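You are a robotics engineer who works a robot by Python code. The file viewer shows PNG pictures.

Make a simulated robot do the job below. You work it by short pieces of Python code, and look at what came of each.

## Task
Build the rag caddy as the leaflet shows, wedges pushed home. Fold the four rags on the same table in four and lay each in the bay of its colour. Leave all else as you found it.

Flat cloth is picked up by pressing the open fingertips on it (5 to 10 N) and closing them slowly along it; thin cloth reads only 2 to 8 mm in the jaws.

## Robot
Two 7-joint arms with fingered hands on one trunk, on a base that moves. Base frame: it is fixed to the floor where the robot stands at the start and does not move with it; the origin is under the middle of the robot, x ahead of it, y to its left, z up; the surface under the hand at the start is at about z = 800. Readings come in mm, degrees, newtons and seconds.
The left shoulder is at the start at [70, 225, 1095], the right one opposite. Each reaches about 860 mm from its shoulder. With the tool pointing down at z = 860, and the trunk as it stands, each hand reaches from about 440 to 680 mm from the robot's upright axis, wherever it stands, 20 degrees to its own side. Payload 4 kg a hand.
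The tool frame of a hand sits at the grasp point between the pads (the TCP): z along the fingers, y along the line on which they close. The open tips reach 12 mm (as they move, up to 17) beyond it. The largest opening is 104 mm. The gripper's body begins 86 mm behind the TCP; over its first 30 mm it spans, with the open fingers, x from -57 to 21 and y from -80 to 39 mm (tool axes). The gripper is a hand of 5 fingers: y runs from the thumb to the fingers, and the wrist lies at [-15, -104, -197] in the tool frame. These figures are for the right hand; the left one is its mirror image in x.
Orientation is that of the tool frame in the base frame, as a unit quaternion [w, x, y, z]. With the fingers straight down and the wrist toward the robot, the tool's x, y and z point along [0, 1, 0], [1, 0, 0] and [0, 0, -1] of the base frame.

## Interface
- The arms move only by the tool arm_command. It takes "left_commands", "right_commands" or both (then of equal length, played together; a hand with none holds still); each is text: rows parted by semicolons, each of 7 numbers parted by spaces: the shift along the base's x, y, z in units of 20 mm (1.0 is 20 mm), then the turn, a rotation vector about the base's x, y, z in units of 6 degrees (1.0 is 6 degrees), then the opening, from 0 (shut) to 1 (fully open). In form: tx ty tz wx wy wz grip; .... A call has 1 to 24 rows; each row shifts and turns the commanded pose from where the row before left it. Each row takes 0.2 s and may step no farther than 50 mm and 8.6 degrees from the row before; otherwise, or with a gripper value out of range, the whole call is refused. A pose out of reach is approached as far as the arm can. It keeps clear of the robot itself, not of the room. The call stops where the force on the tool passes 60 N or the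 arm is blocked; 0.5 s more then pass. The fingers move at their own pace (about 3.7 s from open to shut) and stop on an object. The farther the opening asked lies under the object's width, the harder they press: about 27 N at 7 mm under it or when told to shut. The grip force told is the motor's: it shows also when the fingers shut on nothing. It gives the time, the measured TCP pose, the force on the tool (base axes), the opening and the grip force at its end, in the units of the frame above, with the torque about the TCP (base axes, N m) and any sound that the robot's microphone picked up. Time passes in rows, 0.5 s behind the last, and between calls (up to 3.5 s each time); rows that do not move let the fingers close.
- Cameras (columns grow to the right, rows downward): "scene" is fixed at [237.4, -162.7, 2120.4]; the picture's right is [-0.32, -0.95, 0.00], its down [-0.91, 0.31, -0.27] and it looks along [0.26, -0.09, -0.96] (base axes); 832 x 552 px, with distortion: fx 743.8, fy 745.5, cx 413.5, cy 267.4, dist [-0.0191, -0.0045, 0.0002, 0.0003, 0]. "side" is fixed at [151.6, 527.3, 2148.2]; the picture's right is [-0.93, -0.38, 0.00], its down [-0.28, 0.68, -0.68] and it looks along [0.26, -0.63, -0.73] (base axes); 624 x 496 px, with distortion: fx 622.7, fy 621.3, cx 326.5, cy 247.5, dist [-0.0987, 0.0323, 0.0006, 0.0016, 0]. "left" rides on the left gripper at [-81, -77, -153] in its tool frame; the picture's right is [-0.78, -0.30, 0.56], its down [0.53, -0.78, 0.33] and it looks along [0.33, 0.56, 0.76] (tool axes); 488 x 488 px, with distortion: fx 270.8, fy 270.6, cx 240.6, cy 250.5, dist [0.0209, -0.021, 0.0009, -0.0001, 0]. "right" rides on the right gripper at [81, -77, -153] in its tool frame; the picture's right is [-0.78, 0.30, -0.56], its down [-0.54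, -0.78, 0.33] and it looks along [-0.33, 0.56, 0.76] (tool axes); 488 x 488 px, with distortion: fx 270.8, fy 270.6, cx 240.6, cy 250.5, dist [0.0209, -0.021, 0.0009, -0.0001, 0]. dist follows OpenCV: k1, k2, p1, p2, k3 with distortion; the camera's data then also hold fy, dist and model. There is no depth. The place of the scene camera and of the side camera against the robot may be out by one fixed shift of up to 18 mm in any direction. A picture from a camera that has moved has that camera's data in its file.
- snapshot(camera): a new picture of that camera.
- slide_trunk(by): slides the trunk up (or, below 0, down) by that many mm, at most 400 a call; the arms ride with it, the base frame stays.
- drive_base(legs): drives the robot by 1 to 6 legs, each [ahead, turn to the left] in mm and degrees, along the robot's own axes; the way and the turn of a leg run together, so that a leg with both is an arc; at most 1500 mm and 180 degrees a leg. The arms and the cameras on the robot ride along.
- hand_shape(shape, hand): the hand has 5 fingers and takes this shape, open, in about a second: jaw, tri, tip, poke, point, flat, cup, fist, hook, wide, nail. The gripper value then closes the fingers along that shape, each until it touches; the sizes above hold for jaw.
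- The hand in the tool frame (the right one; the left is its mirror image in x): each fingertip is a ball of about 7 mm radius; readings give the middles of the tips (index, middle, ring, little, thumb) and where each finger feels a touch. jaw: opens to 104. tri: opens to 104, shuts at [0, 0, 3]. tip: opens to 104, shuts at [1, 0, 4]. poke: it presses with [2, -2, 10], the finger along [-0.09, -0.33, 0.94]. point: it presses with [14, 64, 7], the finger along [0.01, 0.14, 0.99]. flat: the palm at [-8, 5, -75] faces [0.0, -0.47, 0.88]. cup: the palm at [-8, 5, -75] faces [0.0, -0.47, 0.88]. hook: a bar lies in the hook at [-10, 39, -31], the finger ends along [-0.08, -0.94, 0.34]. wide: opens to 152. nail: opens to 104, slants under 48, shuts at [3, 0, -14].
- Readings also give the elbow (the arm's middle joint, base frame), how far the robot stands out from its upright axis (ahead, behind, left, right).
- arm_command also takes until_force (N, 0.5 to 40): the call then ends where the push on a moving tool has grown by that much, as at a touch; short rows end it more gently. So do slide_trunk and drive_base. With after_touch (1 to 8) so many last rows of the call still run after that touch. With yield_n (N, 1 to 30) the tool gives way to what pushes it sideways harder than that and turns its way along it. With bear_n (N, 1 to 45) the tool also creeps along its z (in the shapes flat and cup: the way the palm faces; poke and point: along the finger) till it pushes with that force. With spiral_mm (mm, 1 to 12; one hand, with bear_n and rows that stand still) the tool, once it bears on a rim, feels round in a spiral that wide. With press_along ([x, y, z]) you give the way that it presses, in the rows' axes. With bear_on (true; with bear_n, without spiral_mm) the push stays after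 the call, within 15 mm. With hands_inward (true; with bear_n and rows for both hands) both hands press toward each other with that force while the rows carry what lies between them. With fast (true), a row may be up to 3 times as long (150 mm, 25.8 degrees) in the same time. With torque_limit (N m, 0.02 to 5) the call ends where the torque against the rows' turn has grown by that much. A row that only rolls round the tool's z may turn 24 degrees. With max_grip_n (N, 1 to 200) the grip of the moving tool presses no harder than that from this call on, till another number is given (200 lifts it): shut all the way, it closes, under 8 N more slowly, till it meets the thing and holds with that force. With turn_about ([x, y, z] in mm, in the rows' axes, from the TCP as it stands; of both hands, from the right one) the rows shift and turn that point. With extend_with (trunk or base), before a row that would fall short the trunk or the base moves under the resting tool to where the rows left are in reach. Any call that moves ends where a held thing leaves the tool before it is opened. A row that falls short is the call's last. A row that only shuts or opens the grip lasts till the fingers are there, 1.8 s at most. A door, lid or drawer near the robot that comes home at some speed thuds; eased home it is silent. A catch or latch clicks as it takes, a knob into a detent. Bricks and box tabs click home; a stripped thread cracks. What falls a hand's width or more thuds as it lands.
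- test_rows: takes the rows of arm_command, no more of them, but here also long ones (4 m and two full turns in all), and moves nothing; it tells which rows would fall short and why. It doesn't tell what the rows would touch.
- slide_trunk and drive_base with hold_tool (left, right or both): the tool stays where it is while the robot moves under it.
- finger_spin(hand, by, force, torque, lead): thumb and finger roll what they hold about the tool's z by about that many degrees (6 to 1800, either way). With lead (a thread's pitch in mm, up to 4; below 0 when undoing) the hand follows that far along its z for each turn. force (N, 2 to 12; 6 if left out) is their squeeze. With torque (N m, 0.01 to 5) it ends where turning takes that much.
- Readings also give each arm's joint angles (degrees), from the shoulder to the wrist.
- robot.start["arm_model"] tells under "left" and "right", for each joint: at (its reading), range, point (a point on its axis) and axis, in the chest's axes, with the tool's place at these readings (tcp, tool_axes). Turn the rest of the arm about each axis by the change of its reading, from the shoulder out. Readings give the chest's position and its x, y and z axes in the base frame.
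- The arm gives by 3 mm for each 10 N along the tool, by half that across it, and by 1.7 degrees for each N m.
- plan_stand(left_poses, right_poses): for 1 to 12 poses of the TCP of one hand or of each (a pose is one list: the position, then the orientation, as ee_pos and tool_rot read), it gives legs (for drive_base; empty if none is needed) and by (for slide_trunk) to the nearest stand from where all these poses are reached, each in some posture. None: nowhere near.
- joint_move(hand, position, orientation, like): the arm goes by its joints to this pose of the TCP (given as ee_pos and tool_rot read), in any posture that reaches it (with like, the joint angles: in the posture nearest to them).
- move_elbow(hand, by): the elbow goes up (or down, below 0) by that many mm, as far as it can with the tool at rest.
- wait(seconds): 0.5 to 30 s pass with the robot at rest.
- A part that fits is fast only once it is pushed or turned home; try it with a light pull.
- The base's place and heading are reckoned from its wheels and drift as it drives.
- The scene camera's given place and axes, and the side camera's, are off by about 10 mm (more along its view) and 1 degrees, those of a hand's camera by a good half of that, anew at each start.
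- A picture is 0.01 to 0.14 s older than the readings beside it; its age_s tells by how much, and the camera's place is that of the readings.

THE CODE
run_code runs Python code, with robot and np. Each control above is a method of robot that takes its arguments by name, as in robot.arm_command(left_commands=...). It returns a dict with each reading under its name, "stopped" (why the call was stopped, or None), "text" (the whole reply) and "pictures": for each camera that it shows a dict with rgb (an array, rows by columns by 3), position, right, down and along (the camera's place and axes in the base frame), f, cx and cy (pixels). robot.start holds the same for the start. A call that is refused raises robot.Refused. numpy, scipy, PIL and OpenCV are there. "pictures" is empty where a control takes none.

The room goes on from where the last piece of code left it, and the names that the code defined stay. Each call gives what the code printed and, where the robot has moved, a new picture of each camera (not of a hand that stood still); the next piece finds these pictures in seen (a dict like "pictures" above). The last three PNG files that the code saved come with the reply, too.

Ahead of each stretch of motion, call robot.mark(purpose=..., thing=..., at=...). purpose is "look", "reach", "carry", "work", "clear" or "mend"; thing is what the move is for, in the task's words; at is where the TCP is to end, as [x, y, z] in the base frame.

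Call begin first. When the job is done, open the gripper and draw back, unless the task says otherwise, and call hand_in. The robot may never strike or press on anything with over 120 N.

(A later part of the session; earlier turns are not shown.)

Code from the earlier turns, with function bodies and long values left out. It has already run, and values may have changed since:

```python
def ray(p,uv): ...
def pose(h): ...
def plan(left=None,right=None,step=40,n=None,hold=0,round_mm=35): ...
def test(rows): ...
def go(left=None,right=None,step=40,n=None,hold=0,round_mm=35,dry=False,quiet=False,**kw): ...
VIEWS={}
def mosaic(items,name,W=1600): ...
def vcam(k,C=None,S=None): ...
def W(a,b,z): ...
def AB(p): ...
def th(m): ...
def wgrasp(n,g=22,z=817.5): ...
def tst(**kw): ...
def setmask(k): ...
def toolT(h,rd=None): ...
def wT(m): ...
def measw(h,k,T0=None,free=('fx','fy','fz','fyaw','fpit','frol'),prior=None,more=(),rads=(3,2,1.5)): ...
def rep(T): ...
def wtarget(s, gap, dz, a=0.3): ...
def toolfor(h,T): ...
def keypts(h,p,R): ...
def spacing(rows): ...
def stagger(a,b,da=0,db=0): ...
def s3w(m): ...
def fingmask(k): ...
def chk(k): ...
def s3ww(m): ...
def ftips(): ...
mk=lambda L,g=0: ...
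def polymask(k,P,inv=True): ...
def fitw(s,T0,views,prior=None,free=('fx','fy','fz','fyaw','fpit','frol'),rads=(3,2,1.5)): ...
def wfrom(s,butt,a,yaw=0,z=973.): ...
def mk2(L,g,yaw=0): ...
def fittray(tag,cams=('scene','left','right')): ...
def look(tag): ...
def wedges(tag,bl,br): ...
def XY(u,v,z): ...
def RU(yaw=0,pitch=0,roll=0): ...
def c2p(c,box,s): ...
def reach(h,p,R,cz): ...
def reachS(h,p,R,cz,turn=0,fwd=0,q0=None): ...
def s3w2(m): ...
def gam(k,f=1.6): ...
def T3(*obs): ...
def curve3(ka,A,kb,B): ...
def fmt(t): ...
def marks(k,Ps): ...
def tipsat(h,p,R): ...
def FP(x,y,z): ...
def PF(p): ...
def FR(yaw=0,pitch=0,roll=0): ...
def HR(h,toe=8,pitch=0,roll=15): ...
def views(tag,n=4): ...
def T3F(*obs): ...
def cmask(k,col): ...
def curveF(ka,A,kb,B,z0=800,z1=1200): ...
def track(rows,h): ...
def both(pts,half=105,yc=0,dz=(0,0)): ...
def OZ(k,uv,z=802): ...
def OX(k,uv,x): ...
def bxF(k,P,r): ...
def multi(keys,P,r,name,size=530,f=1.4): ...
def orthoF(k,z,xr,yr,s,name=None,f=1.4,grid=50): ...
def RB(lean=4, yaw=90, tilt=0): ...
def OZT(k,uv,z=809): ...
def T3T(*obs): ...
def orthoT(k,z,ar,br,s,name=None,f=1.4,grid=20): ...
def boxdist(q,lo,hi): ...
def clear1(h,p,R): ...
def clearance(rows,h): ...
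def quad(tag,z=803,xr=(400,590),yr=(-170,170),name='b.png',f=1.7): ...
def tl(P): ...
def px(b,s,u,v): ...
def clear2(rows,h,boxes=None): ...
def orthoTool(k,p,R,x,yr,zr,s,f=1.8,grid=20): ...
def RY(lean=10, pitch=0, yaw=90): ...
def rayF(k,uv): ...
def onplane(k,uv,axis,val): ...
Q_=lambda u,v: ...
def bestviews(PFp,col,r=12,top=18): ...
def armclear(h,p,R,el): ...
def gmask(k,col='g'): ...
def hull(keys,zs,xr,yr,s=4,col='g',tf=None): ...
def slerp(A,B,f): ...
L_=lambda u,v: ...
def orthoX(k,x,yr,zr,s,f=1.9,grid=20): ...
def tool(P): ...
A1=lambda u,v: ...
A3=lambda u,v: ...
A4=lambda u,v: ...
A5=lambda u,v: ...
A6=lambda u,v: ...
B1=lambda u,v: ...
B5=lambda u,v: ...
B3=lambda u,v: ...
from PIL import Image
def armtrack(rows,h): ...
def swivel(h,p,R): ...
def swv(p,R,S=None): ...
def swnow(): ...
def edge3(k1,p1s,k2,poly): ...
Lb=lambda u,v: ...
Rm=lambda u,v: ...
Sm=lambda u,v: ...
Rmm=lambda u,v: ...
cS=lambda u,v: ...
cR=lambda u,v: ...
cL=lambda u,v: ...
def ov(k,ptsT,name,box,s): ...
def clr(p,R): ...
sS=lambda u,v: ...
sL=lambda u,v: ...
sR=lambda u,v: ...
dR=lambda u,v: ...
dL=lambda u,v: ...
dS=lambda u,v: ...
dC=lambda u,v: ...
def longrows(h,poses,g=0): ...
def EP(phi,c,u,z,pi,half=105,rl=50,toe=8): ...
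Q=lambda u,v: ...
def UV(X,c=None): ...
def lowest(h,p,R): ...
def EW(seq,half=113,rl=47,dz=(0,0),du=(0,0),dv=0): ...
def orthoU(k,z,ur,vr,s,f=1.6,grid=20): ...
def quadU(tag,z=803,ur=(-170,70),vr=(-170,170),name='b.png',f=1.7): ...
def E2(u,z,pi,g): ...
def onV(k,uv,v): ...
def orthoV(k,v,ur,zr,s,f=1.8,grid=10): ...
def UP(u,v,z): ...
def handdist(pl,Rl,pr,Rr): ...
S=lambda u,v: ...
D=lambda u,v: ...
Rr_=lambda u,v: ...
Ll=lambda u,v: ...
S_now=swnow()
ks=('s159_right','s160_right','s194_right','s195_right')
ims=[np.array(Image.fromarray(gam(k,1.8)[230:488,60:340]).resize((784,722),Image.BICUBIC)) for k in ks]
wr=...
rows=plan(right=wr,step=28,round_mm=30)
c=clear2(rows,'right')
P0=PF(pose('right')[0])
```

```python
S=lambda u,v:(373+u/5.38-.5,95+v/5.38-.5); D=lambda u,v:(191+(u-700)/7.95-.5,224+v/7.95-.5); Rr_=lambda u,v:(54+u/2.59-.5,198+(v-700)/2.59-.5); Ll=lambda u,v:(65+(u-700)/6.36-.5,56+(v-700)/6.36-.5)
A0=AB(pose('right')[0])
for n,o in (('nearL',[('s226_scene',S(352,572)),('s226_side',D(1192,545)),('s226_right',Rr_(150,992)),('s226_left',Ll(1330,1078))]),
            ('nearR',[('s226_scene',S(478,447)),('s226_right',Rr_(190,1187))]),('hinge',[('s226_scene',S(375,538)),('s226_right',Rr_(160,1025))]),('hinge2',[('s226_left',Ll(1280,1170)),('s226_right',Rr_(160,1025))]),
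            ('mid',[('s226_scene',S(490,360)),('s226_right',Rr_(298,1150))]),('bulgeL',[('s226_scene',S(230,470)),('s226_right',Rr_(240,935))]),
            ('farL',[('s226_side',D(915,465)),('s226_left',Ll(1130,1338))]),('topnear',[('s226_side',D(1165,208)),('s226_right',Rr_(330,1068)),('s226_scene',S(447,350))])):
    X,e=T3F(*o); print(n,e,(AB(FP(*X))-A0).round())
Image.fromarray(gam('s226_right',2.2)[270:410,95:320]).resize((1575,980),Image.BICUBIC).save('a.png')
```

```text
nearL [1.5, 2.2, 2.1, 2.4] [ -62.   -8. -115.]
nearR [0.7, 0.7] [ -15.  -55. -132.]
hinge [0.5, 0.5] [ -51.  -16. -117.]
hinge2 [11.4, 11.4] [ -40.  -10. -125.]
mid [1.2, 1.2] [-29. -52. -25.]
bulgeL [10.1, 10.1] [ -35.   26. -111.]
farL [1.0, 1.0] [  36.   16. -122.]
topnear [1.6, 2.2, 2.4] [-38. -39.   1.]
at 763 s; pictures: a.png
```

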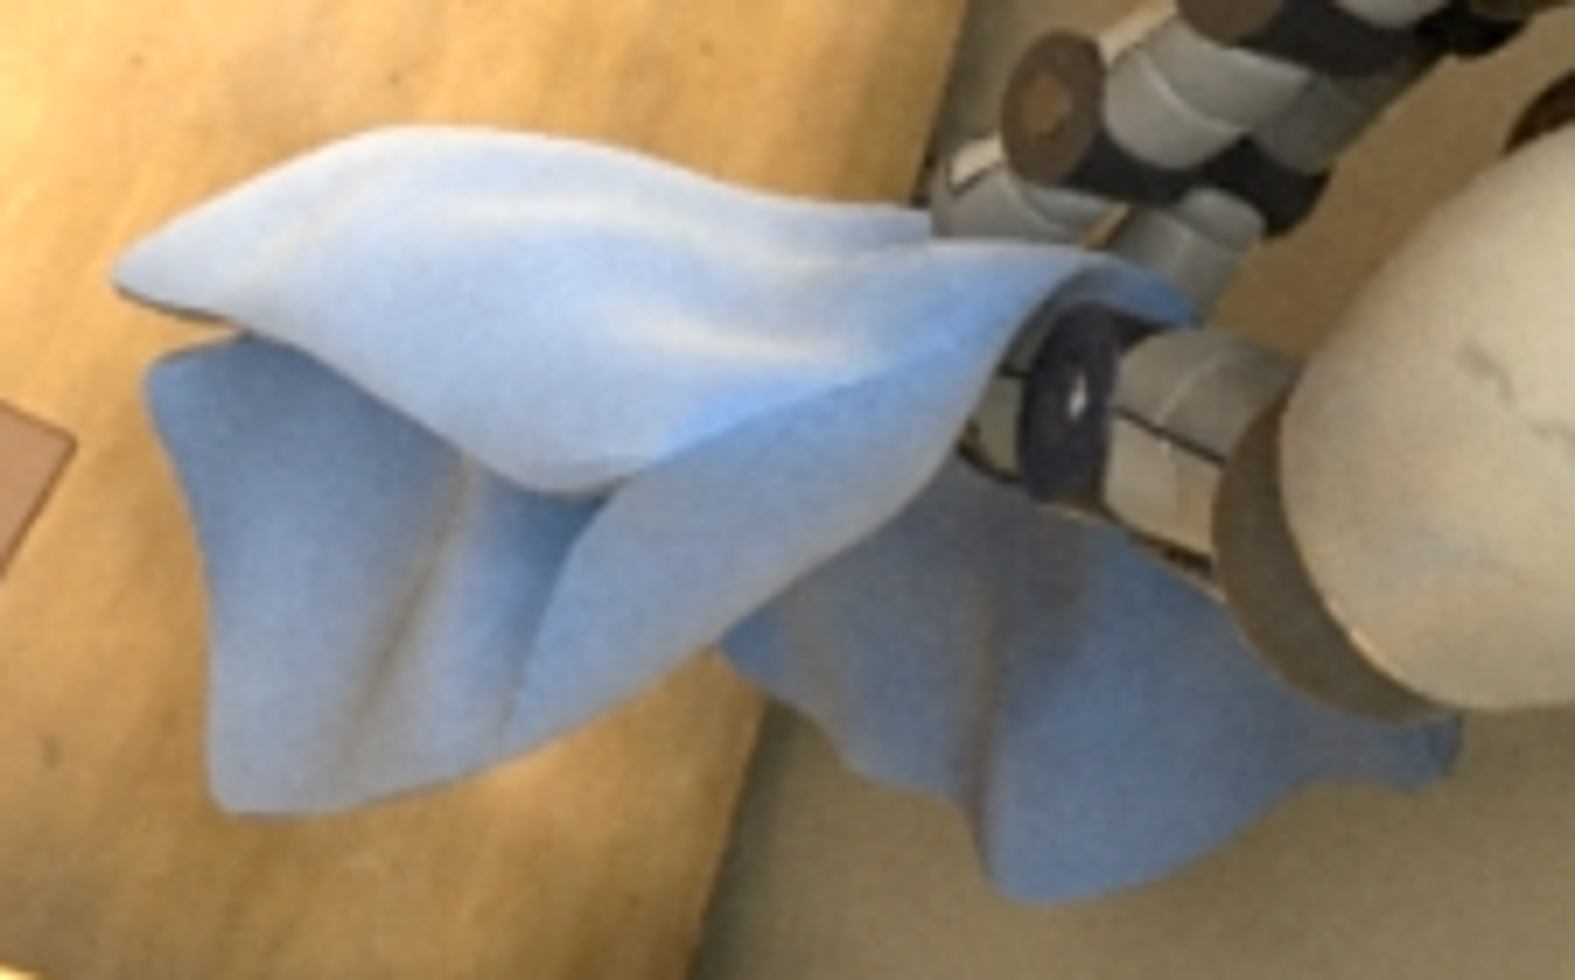

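```python
for pit,ln,bb in ((55,-12,-10),(65,-15,0),(50,-20,-20)):
    wr=[(W(99,215,1002),RY(-4,0,90),0),(W(102,110,1004),RY(-6,18,90),0),(W(104,bb,1004),RY(ln,pit,90),0)]
    rows=plan(right=wr,step=36,round_mm=30); c=clear2(rows,'right'); print(pit,ln,len(rows['right']),[k[0] for k in c],test(rows)[:260])
    print([swv(w[0],w[1],S_now) for w in wr[-1:]])
```

```text
55 -12 12 [17, 15, 15, 17, 27, 41, 44, 44, 43, 43, 42, 42] every row is in reach
right fingertips at the last pose, as now bent (base frame): [[679.0, -629.0, 999.0], [697.0, -633.0, 1002.0], [715.0, -582.0, 1051.0], [727.0, -582.0, 1056.0], [684.0, -639.0, 1012.0]]
[(522, 186, [70, 70, 70, 70, 70, 64, 50])]
65 -15 14 [17, 15, 15, 17, 25, 36, 43, 44, 44, 43, 43, 42, 41, 40] every row is in reach
right fingertips at the last pose, as now bent (base frame): [[681.0, -620.0, 999.0], [700.0, -624.0, 1003.0], [719.0, -566.0, 1042.0], [731.0, -566.0, 1048.0], [686.0, -627.0, 1014.0]]
[(518, 188, [61, 62, 62, 62, 62, 52, 36])]
50 -20 12 [17, 15, 15, 17, 24, 41, 46, 46, 46, 46, 46, 46] every row is in reach
right fingertips at the last pose, as now bent (base frame): [[677.0, -639.0, 998.0], [695.0, -642.0, 1003.0], [704.0, -594.0, 1056.0], [715.0, -594.0, 1064.0], [681.0, -649.0, 1011.0]]
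[(492, 205, [100, 100, 100, 100, 100, 69, 52])]
at 763 s; pictures: scene, side
```

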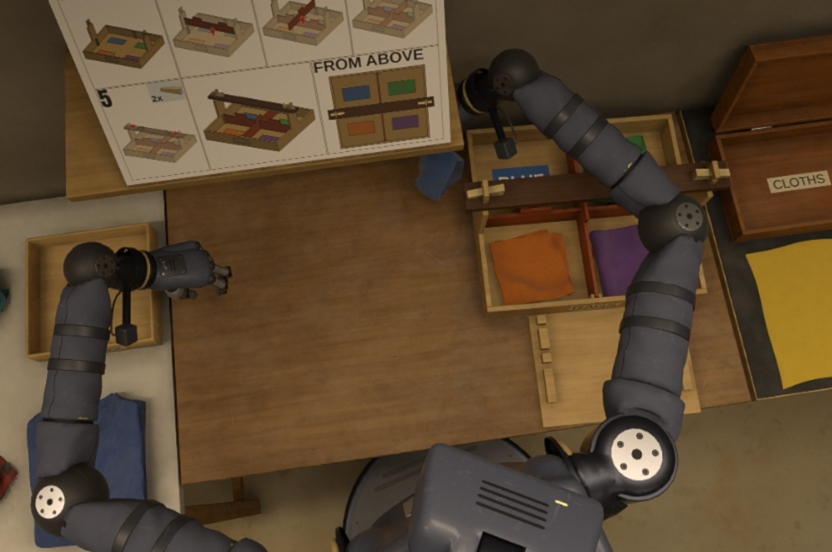

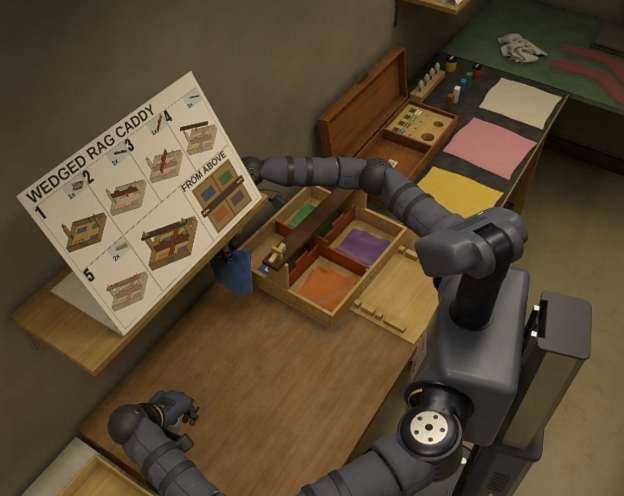

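```python
wr=[(W(99,215,1003),RY(-4,0,90),0),(W(102,110,1005),RY(-6,20,90),0),(W(104,-10,1005),RY(-14,62,90),0)]
rows=plan(right=wr,step=36,round_mm=30); c=clear2(rows,'right')
if 'every row' in test(rows) and min(c)[0]>=10:
    robot.mark(purpose='mend',thing='blue rag: lay it again, flap flat',at=list(wr[-1][0]))
    r=go(right=wr,step=36,round_mm=30); swnow()
```

```text
t 765.7 stopped: None
  right [688.9, -628.3, 1005.3] ypr [ 53.1  58.8 -27.6] F [-3.9, 0.9, -1.0] M [-0.23, -0.4, 0.5] w 0.0 gf 27.3 q [ 101.   51. -101.   79.   70.  -98.  -44.] el [413.0, -646.0, 1189.0]
  > right joints allow a turn about the tool's z of: [110.0, -70.0]
  > stops so far: 1, the hardest at 83 N
swivel 84.0 chest [  90.8 -199.5 1148.6] clear (74, np.float64(0.0), 12)
at 766 s; pictures: scene, right, side
```

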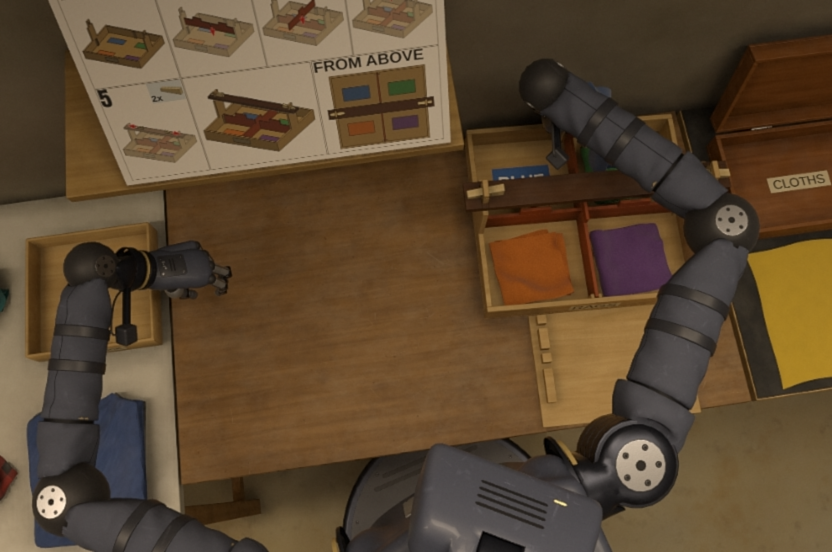

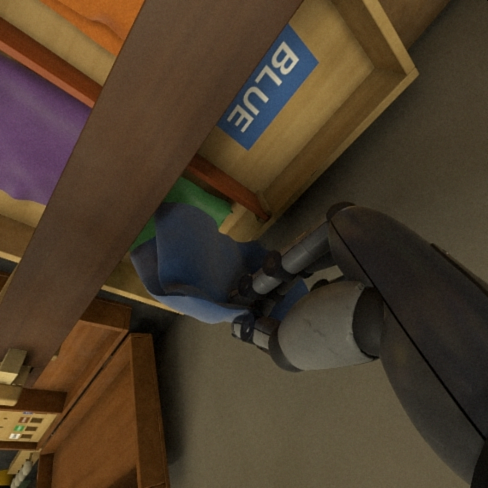

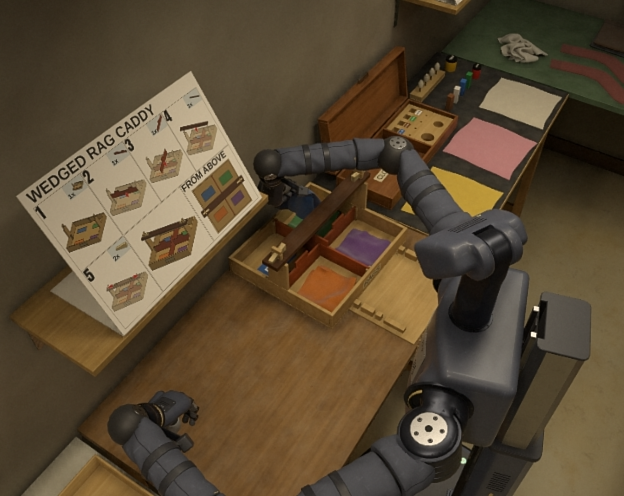

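```python
views('s227',2); views('s227',6)
P0=PF(pose('right')[0]); print(AB(pose('right')[0]))
multi(['s227_scene','s227_side','s227_right','s227_left'],P0+[-10,-10,-55],115,'a.png',size=700,f=1.8)
```

```text
[ 104.    -9.9 1005.3]
s227_scene (537, 73, 663, 200) 5.56
s227_side (256, 159, 337, 240) 8.64
s227_right (83, 123, 360, 399) 2.53
s227_left (83, -10, 159, 66) 9.21
at 768 s; pictures: a.png
```

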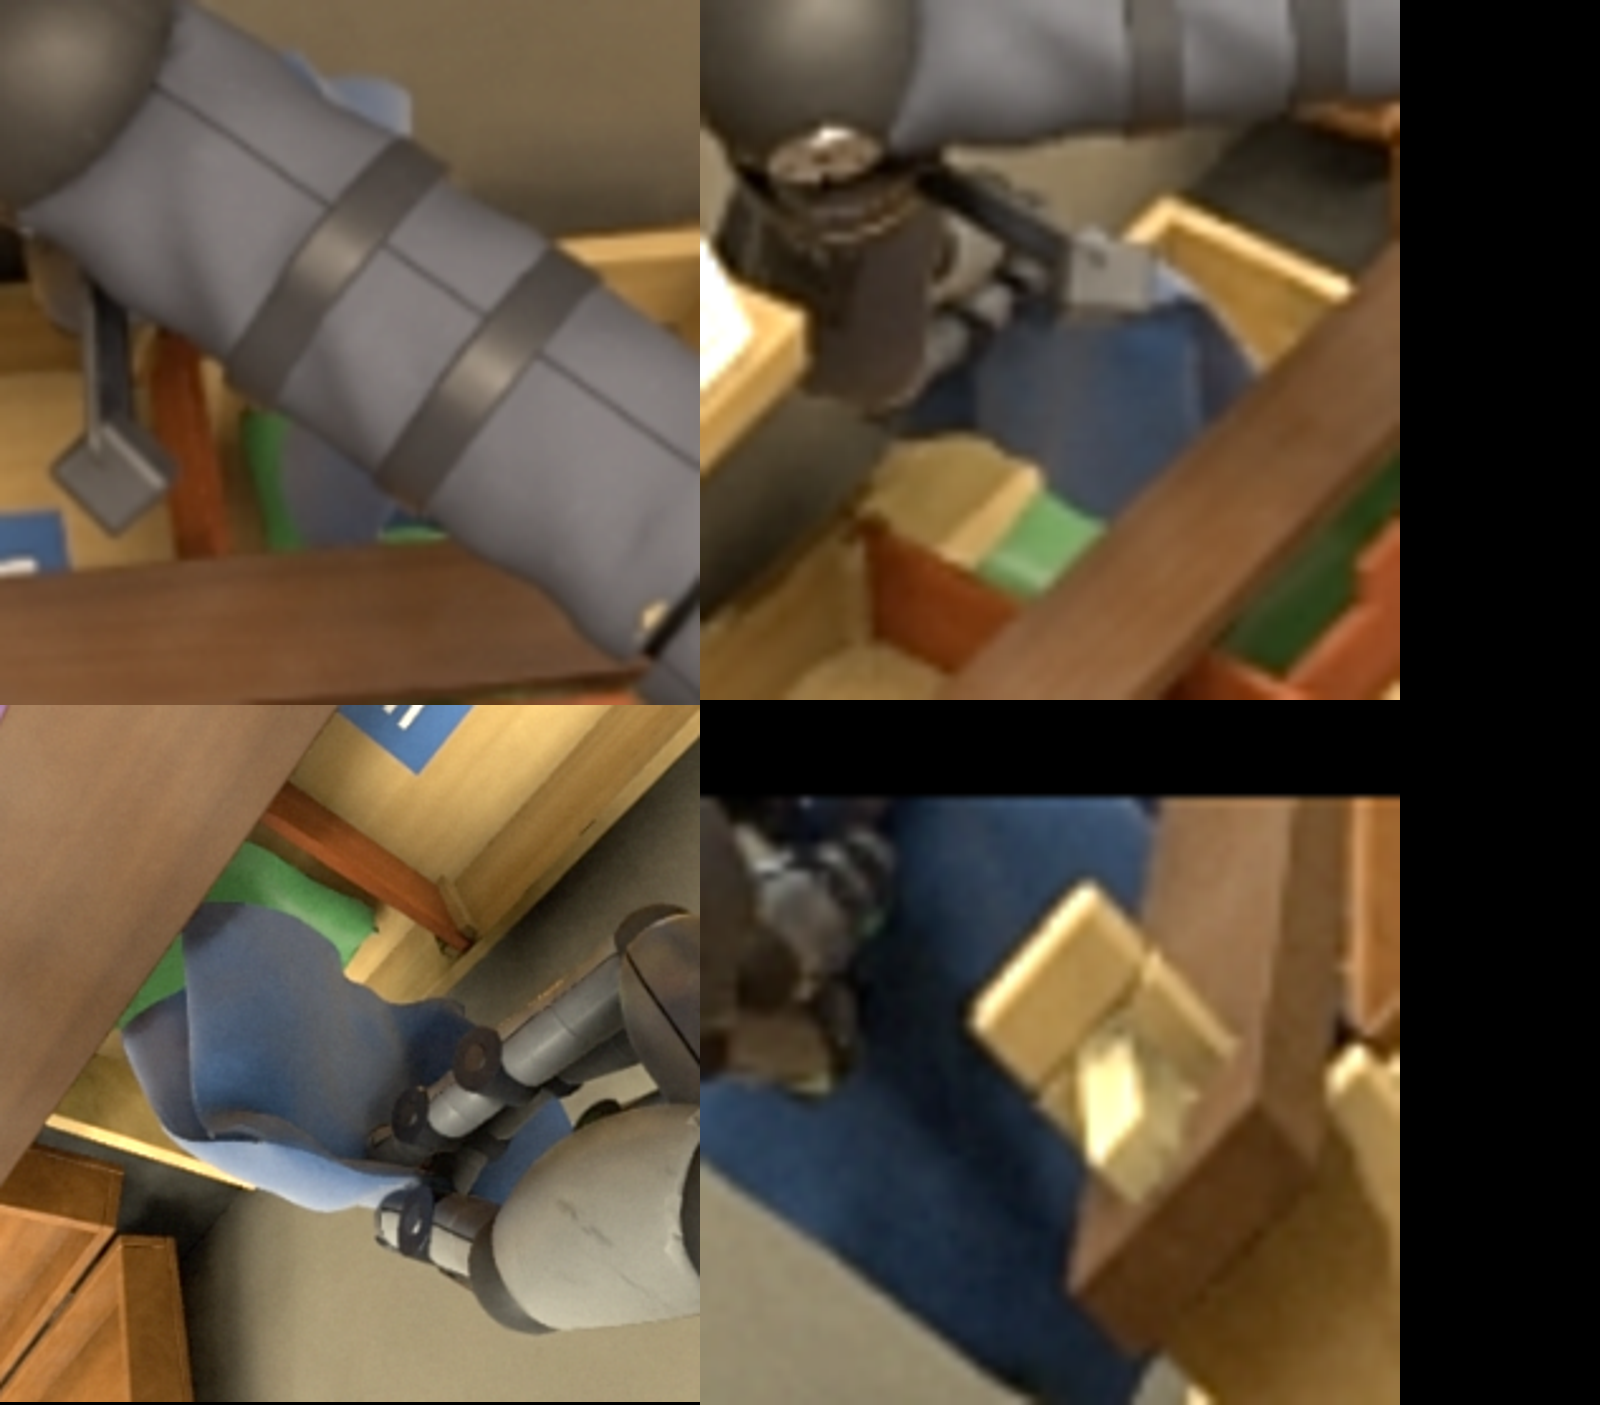

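```python
mosaic([(gam('s227_right',2.4),(120,190,280,340),5.2),(gam('s227_side',2.4),(280,180,340,240),12),(gam('s227_scene',2.4),(570,130,640,190),11)],'a.png')
def rayAB(k,uv,zs):
    c=vcam(k); d=ray(c,np.array(uv,float))[0]; o=np.array(c['position']); return [(AB(o+d*(z-o[2])/d[2])-A0).round().tolist() for z in zs]
A0=AB(pose('right')[0])
Rr_=lambda u,v:(83+u/2.53-.5,123+(v-705)/2.53-.5)
for n,uv in (('thumb corner',(123,1033)),('finger corner',(183,912)),('T',(205,1118)),('edge',(163,1130))):
    print(n,rayAB('s227_right',Rr_(*uv),[A0[2]-d for d in (0,30,60,90,105,120,135)]))
```

```text
thumb corner [[-87.0, 6.0, 0.0], [-78.0, -19.0, -30.0], [-70.0, -43.0, -60.0], [-62.0, -67.0, -90.0], [-58.0, -80.0, -105.0], [-54.0, -92.0, -120.0], [-49.0, -104.0, -135.0]]
finger corner [[-90.0, 36.0, 0.0], [-83.0, 20.0, -30.0], [-76.0, 3.0, -60.0], [-68.0, -13.0, -90.0], [-65.0, -21.0, -105.0], [-61.0, -29.0, -120.0], [-57.0, -37.0, -135.0]]
T [[-61.0, -8.0, 0.0], [-46.0, -36.0, -30.0], [-31.0, -64.0, -60.0], [-15.0, -92.0, -90.0], [-8.0, -106.0, -105.0], [-0.0, -121.0, -120.0], [7.0, -135.0, -135.0]]
edge [[-67.0, -15.0, 0.0], [-54.0, -46.0, -30.0], [-40.0, -76.0, -60.0], [-26.0, -106.0, -90.0], [-20.0, -121.0, -105.0], [-13.0, -136.0, -120.0], [-6.0, -151.0, -135.0]]
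at 768 s; pictures: a.png
```

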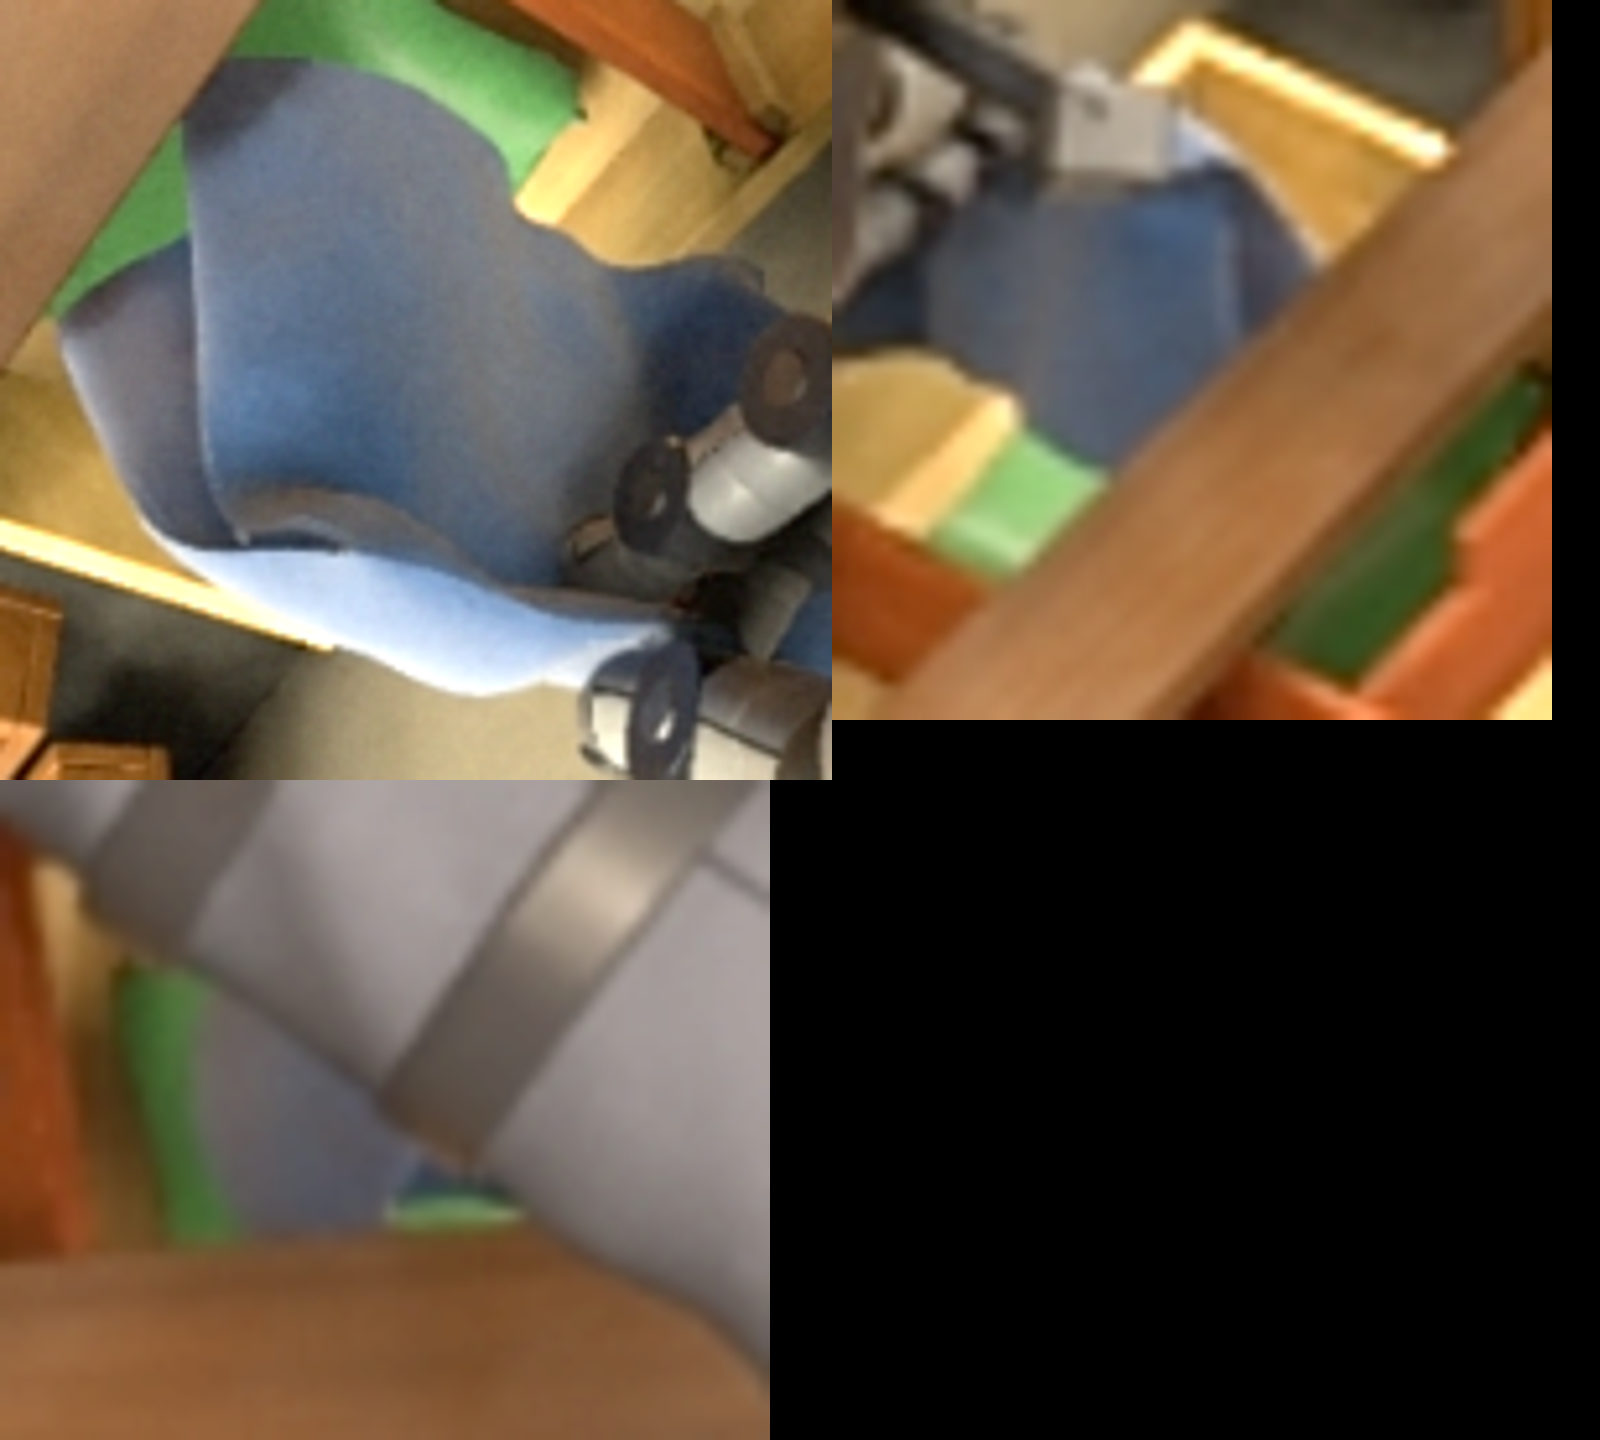

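```python
wr=[(W(101,-2,958),RY(-8,54,90),0),(W(98,42,934),RY(-4,42,90),0),(W(95,73,901),RY(-1,30,91),0),(W(91,96,877),RY(2,19,92),0),(W(88,118,858),RY(4,11,92),0),(W(86,137,848),RY(5,5,92),0)]
rows=plan(right=wr,step=26,round_mm=20); c=clear2(rows,'right'); print(len(rows['right']),c,test(rows)[:60])
print([swv(w[0],w[1],S_now)[2][3] for w in wr])
if 'every row' in test(rows) and min(c)[0]>=2:
    robot.mark(purpose='carry',thing='blue rag',at=list(wr[-1][0]))
    r=go(right=wr,step=26,round_mm=20); swnow()
```

```text
15 [(42, 14, 12), (43, 21, 12), (44, 21, 12), (45, 15, 12), (45, 15, 12), (45, 15, 12), (45, 15, 12), (45, 15, 12), (45, 15, 12), (40, 11, 8), (32, 11, 8), (23, 22, 8), (16, 22, 8), (9, 10, 8), (3, 10, 8)] every row is in reach
right fingertips at the last pose, as 
[59, 50, 42, 33, 27, 26]
t 771.1 stopped: None
  right [704.1, -480.9, 847.9] ypr [79.4  4.8  4.9] F [-4.1, -1.0, 0.7] M [0.07, -0.73, -0.21] w 0.0 gf 27.1 q [ 75.  48. -81.  60. 114. -74. -68.] el [418.0, -637.0, 1092.0]
  > right joints allow a turn about the tool's z of: [220.0, -40.0]
  > stops so far: 1, the hardest at 83 N
swivel 93.0 chest [  91.  -199.6 1150.4] clear (27, np.float64(0.0), 12)
at 771 s; pictures: scene, right, side
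```

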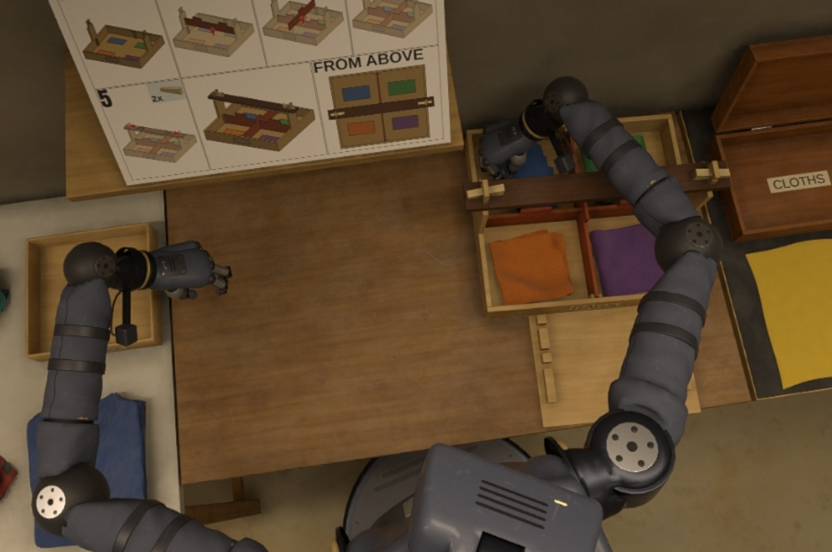

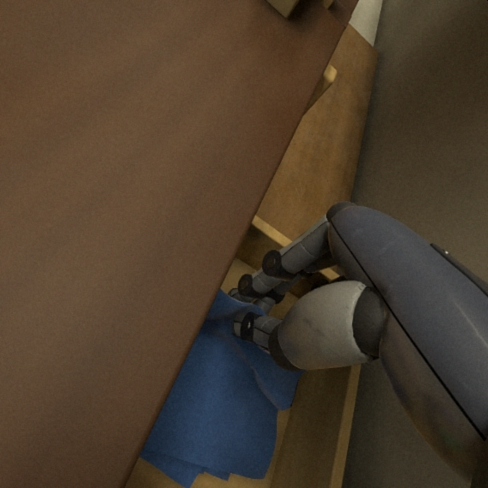

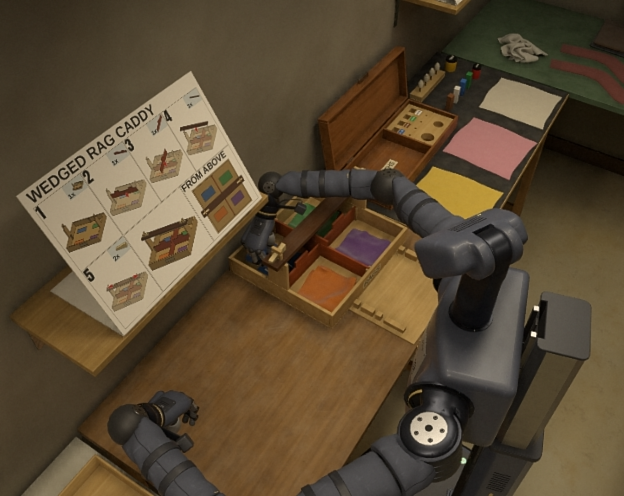

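```python
views('s228',2); views('s228',6)
print(AB(pose('right')[0]))
ims=[np.array(orthoT(k,815,(-20,200),(-20,210),3.4,f=1.7)) for k in ('s228_scene','s228_right')]
Image.fromarray(np.hstack(ims)).save('b.png')
Image.fromarray(gam('s228_right',2.0)[270:488,90:320]).resize((1150,1090),Image.BICUBIC).save('a.png')
```

```text
[ 85.4 137.1 847.9]
at 771 s; pictures: b.png, a.png
```

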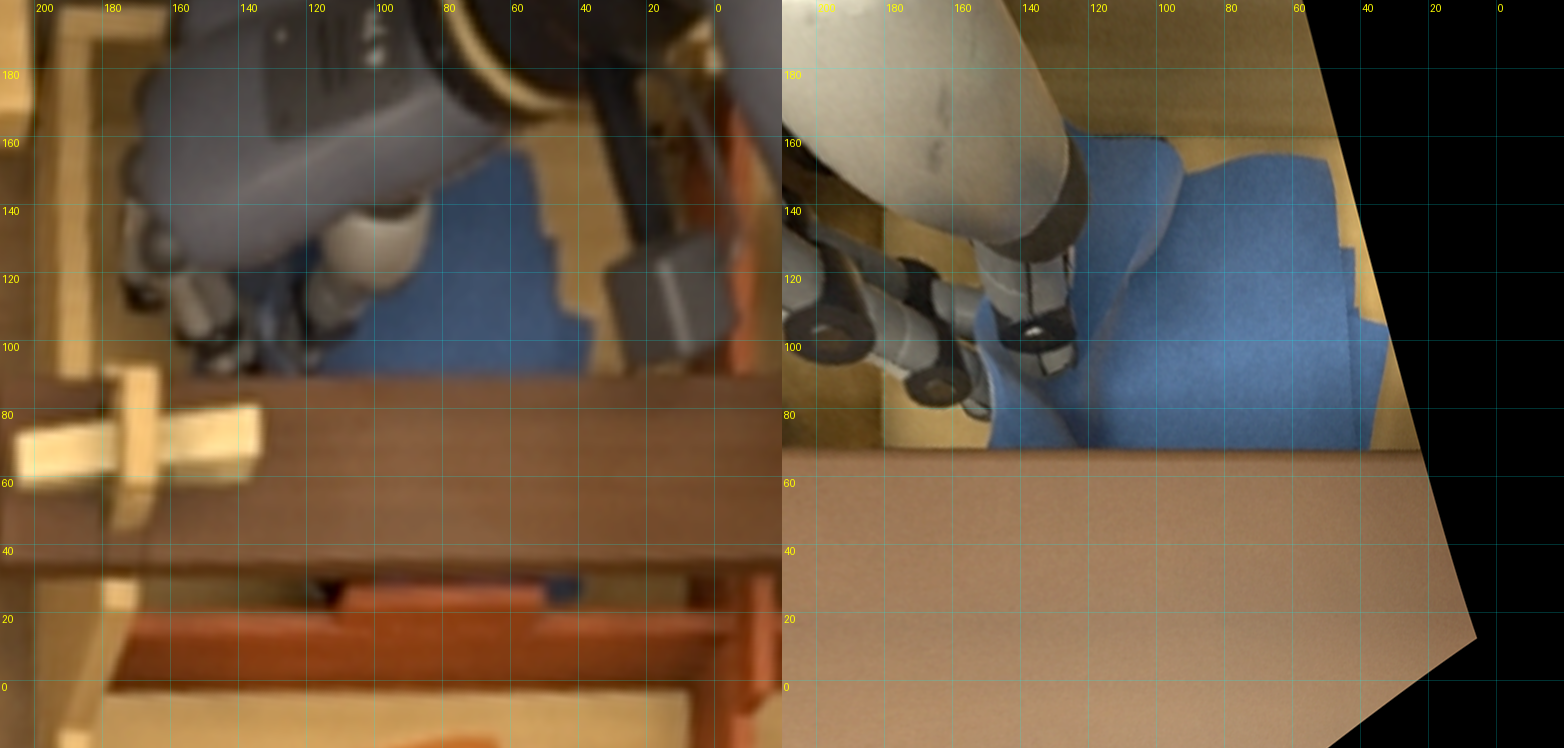

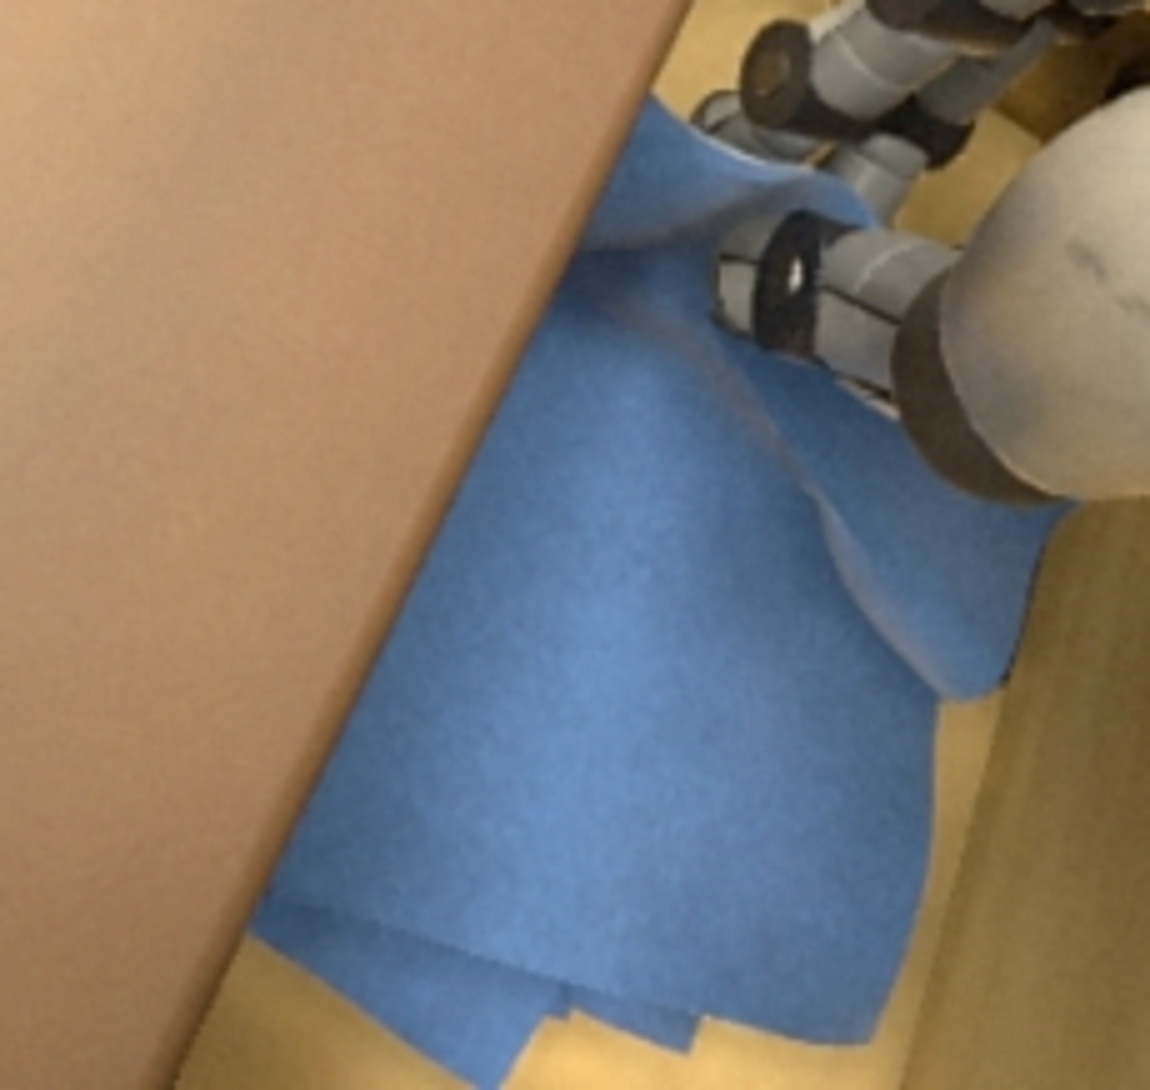

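```python
for t in ('s155','s156','s157','s158','s159','s189','s190','s192','s194','s221','s222','s223','s224','s225','s226','s227','s228'):
    f=VIEWS[t+'_scene']['read']['right_fingertips']; print(t,f[0],f[1],f[4],'gap',round((f[0][1]+f[1][1])/2-f[4][1],1))
ims=[np.array(Image.fromarray(gam(k,2.2)[260:410,80:330]).resize((800,480),Image.BICUBIC)) for k in ('s222_right','s223_right','s224_right','s226_right','s156_right','s157_right')]
Image.fromarray(np.vstack([np.hstack(ims[:2]),np.hstack(ims[2:4]),np.hstack(ims[4:])])).save('a.png')
views('s228',12)
Image.fromarray(gam('s228_right',2.6)[420:488,130:290]).resize((1600,680),Image.BICUBIC).save('b.png')
```

```text
s155 [8.4, 1.1, 3.9] [-8.8, 2.1, 3.7] [-1.5, -12.6, 3.5] gap 14.2
s156 [8.4, 1.1, 3.9] [-8.8, 2.1, 3.7] [-1.5, -12.6, 3.5] gap 14.2
s157 [8.4, 1.1, 3.9] [-8.3, 2.1, 4.0] [-1.5, -12.6, 3.5] gap 14.2
s158 [8.4, 1.1, 3.9] [-9.6, 1.9, 3.1] [-1.5, -12.6, 3.5] gap 14.1
s159 [8.4, 1.1, 3.9] [-7.9, 3.0, 5.2] [-1.6, -12.0, 4.0] gap 14.1
s189 [9.4, -1.7, 3.8] [-9.3, -2.8, 3.5] [1.1, -13.8, 2.2] gap 11.6
s190 [8.7, -1.3, 3.0] [-9.3, -2.8, 3.5] [0.8, -12.8, 1.7] gap 10.8
s192 [8.7, -1.3, 3.0] [-9.3, -2.8, 3.5] [0.8, -12.8, 1.7] gap 10.8
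s194 [8.7, -1.3, 3.0] [-9.3, -2.8, 3.5] [0.8, -12.8, 1.7] gap 10.8
s221 [10.7, 1.6, 4.0] [-8.1, 2.3, 3.3] [0.3, -12.8, 2.6] gap 14.8
s222 [9.9, 2.7, 3.9] [-7.9, 2.3, 3.7] [-0.2, -13.0, 2.9] gap 15.5
s223 [9.9, 2.7, 3.9] [-7.9, 2.3, 3.7] [0.3, -12.4, 2.8] gap 14.9
s224 [10.0, 0.8, 2.5] [-8.8, 2.0, 3.9] [0.5, -13.5, 3.9] gap 14.9
s225 [10.0, 0.8, 2.5] [-8.8, 2.0, 3.9] [0.5, -13.5, 3.9] gap 14.9
s226 [10.0, 0.8, 2.5] [-8.8, 2.0, 3.9] [0.5, -13.5, 3.9] gap 14.9
s227 [10.0, 0.8, 2.5] [-8.8, 2.0, 3.9] [0.5, -13.5, 3.9] gap 14.9
s228 [10.2, 1.4, 4.2] [-8.3, 1.6, 4.8] [0.2, -11.9, 4.1] gap 13.4
at 771 s; pictures: a.png, b.png
```

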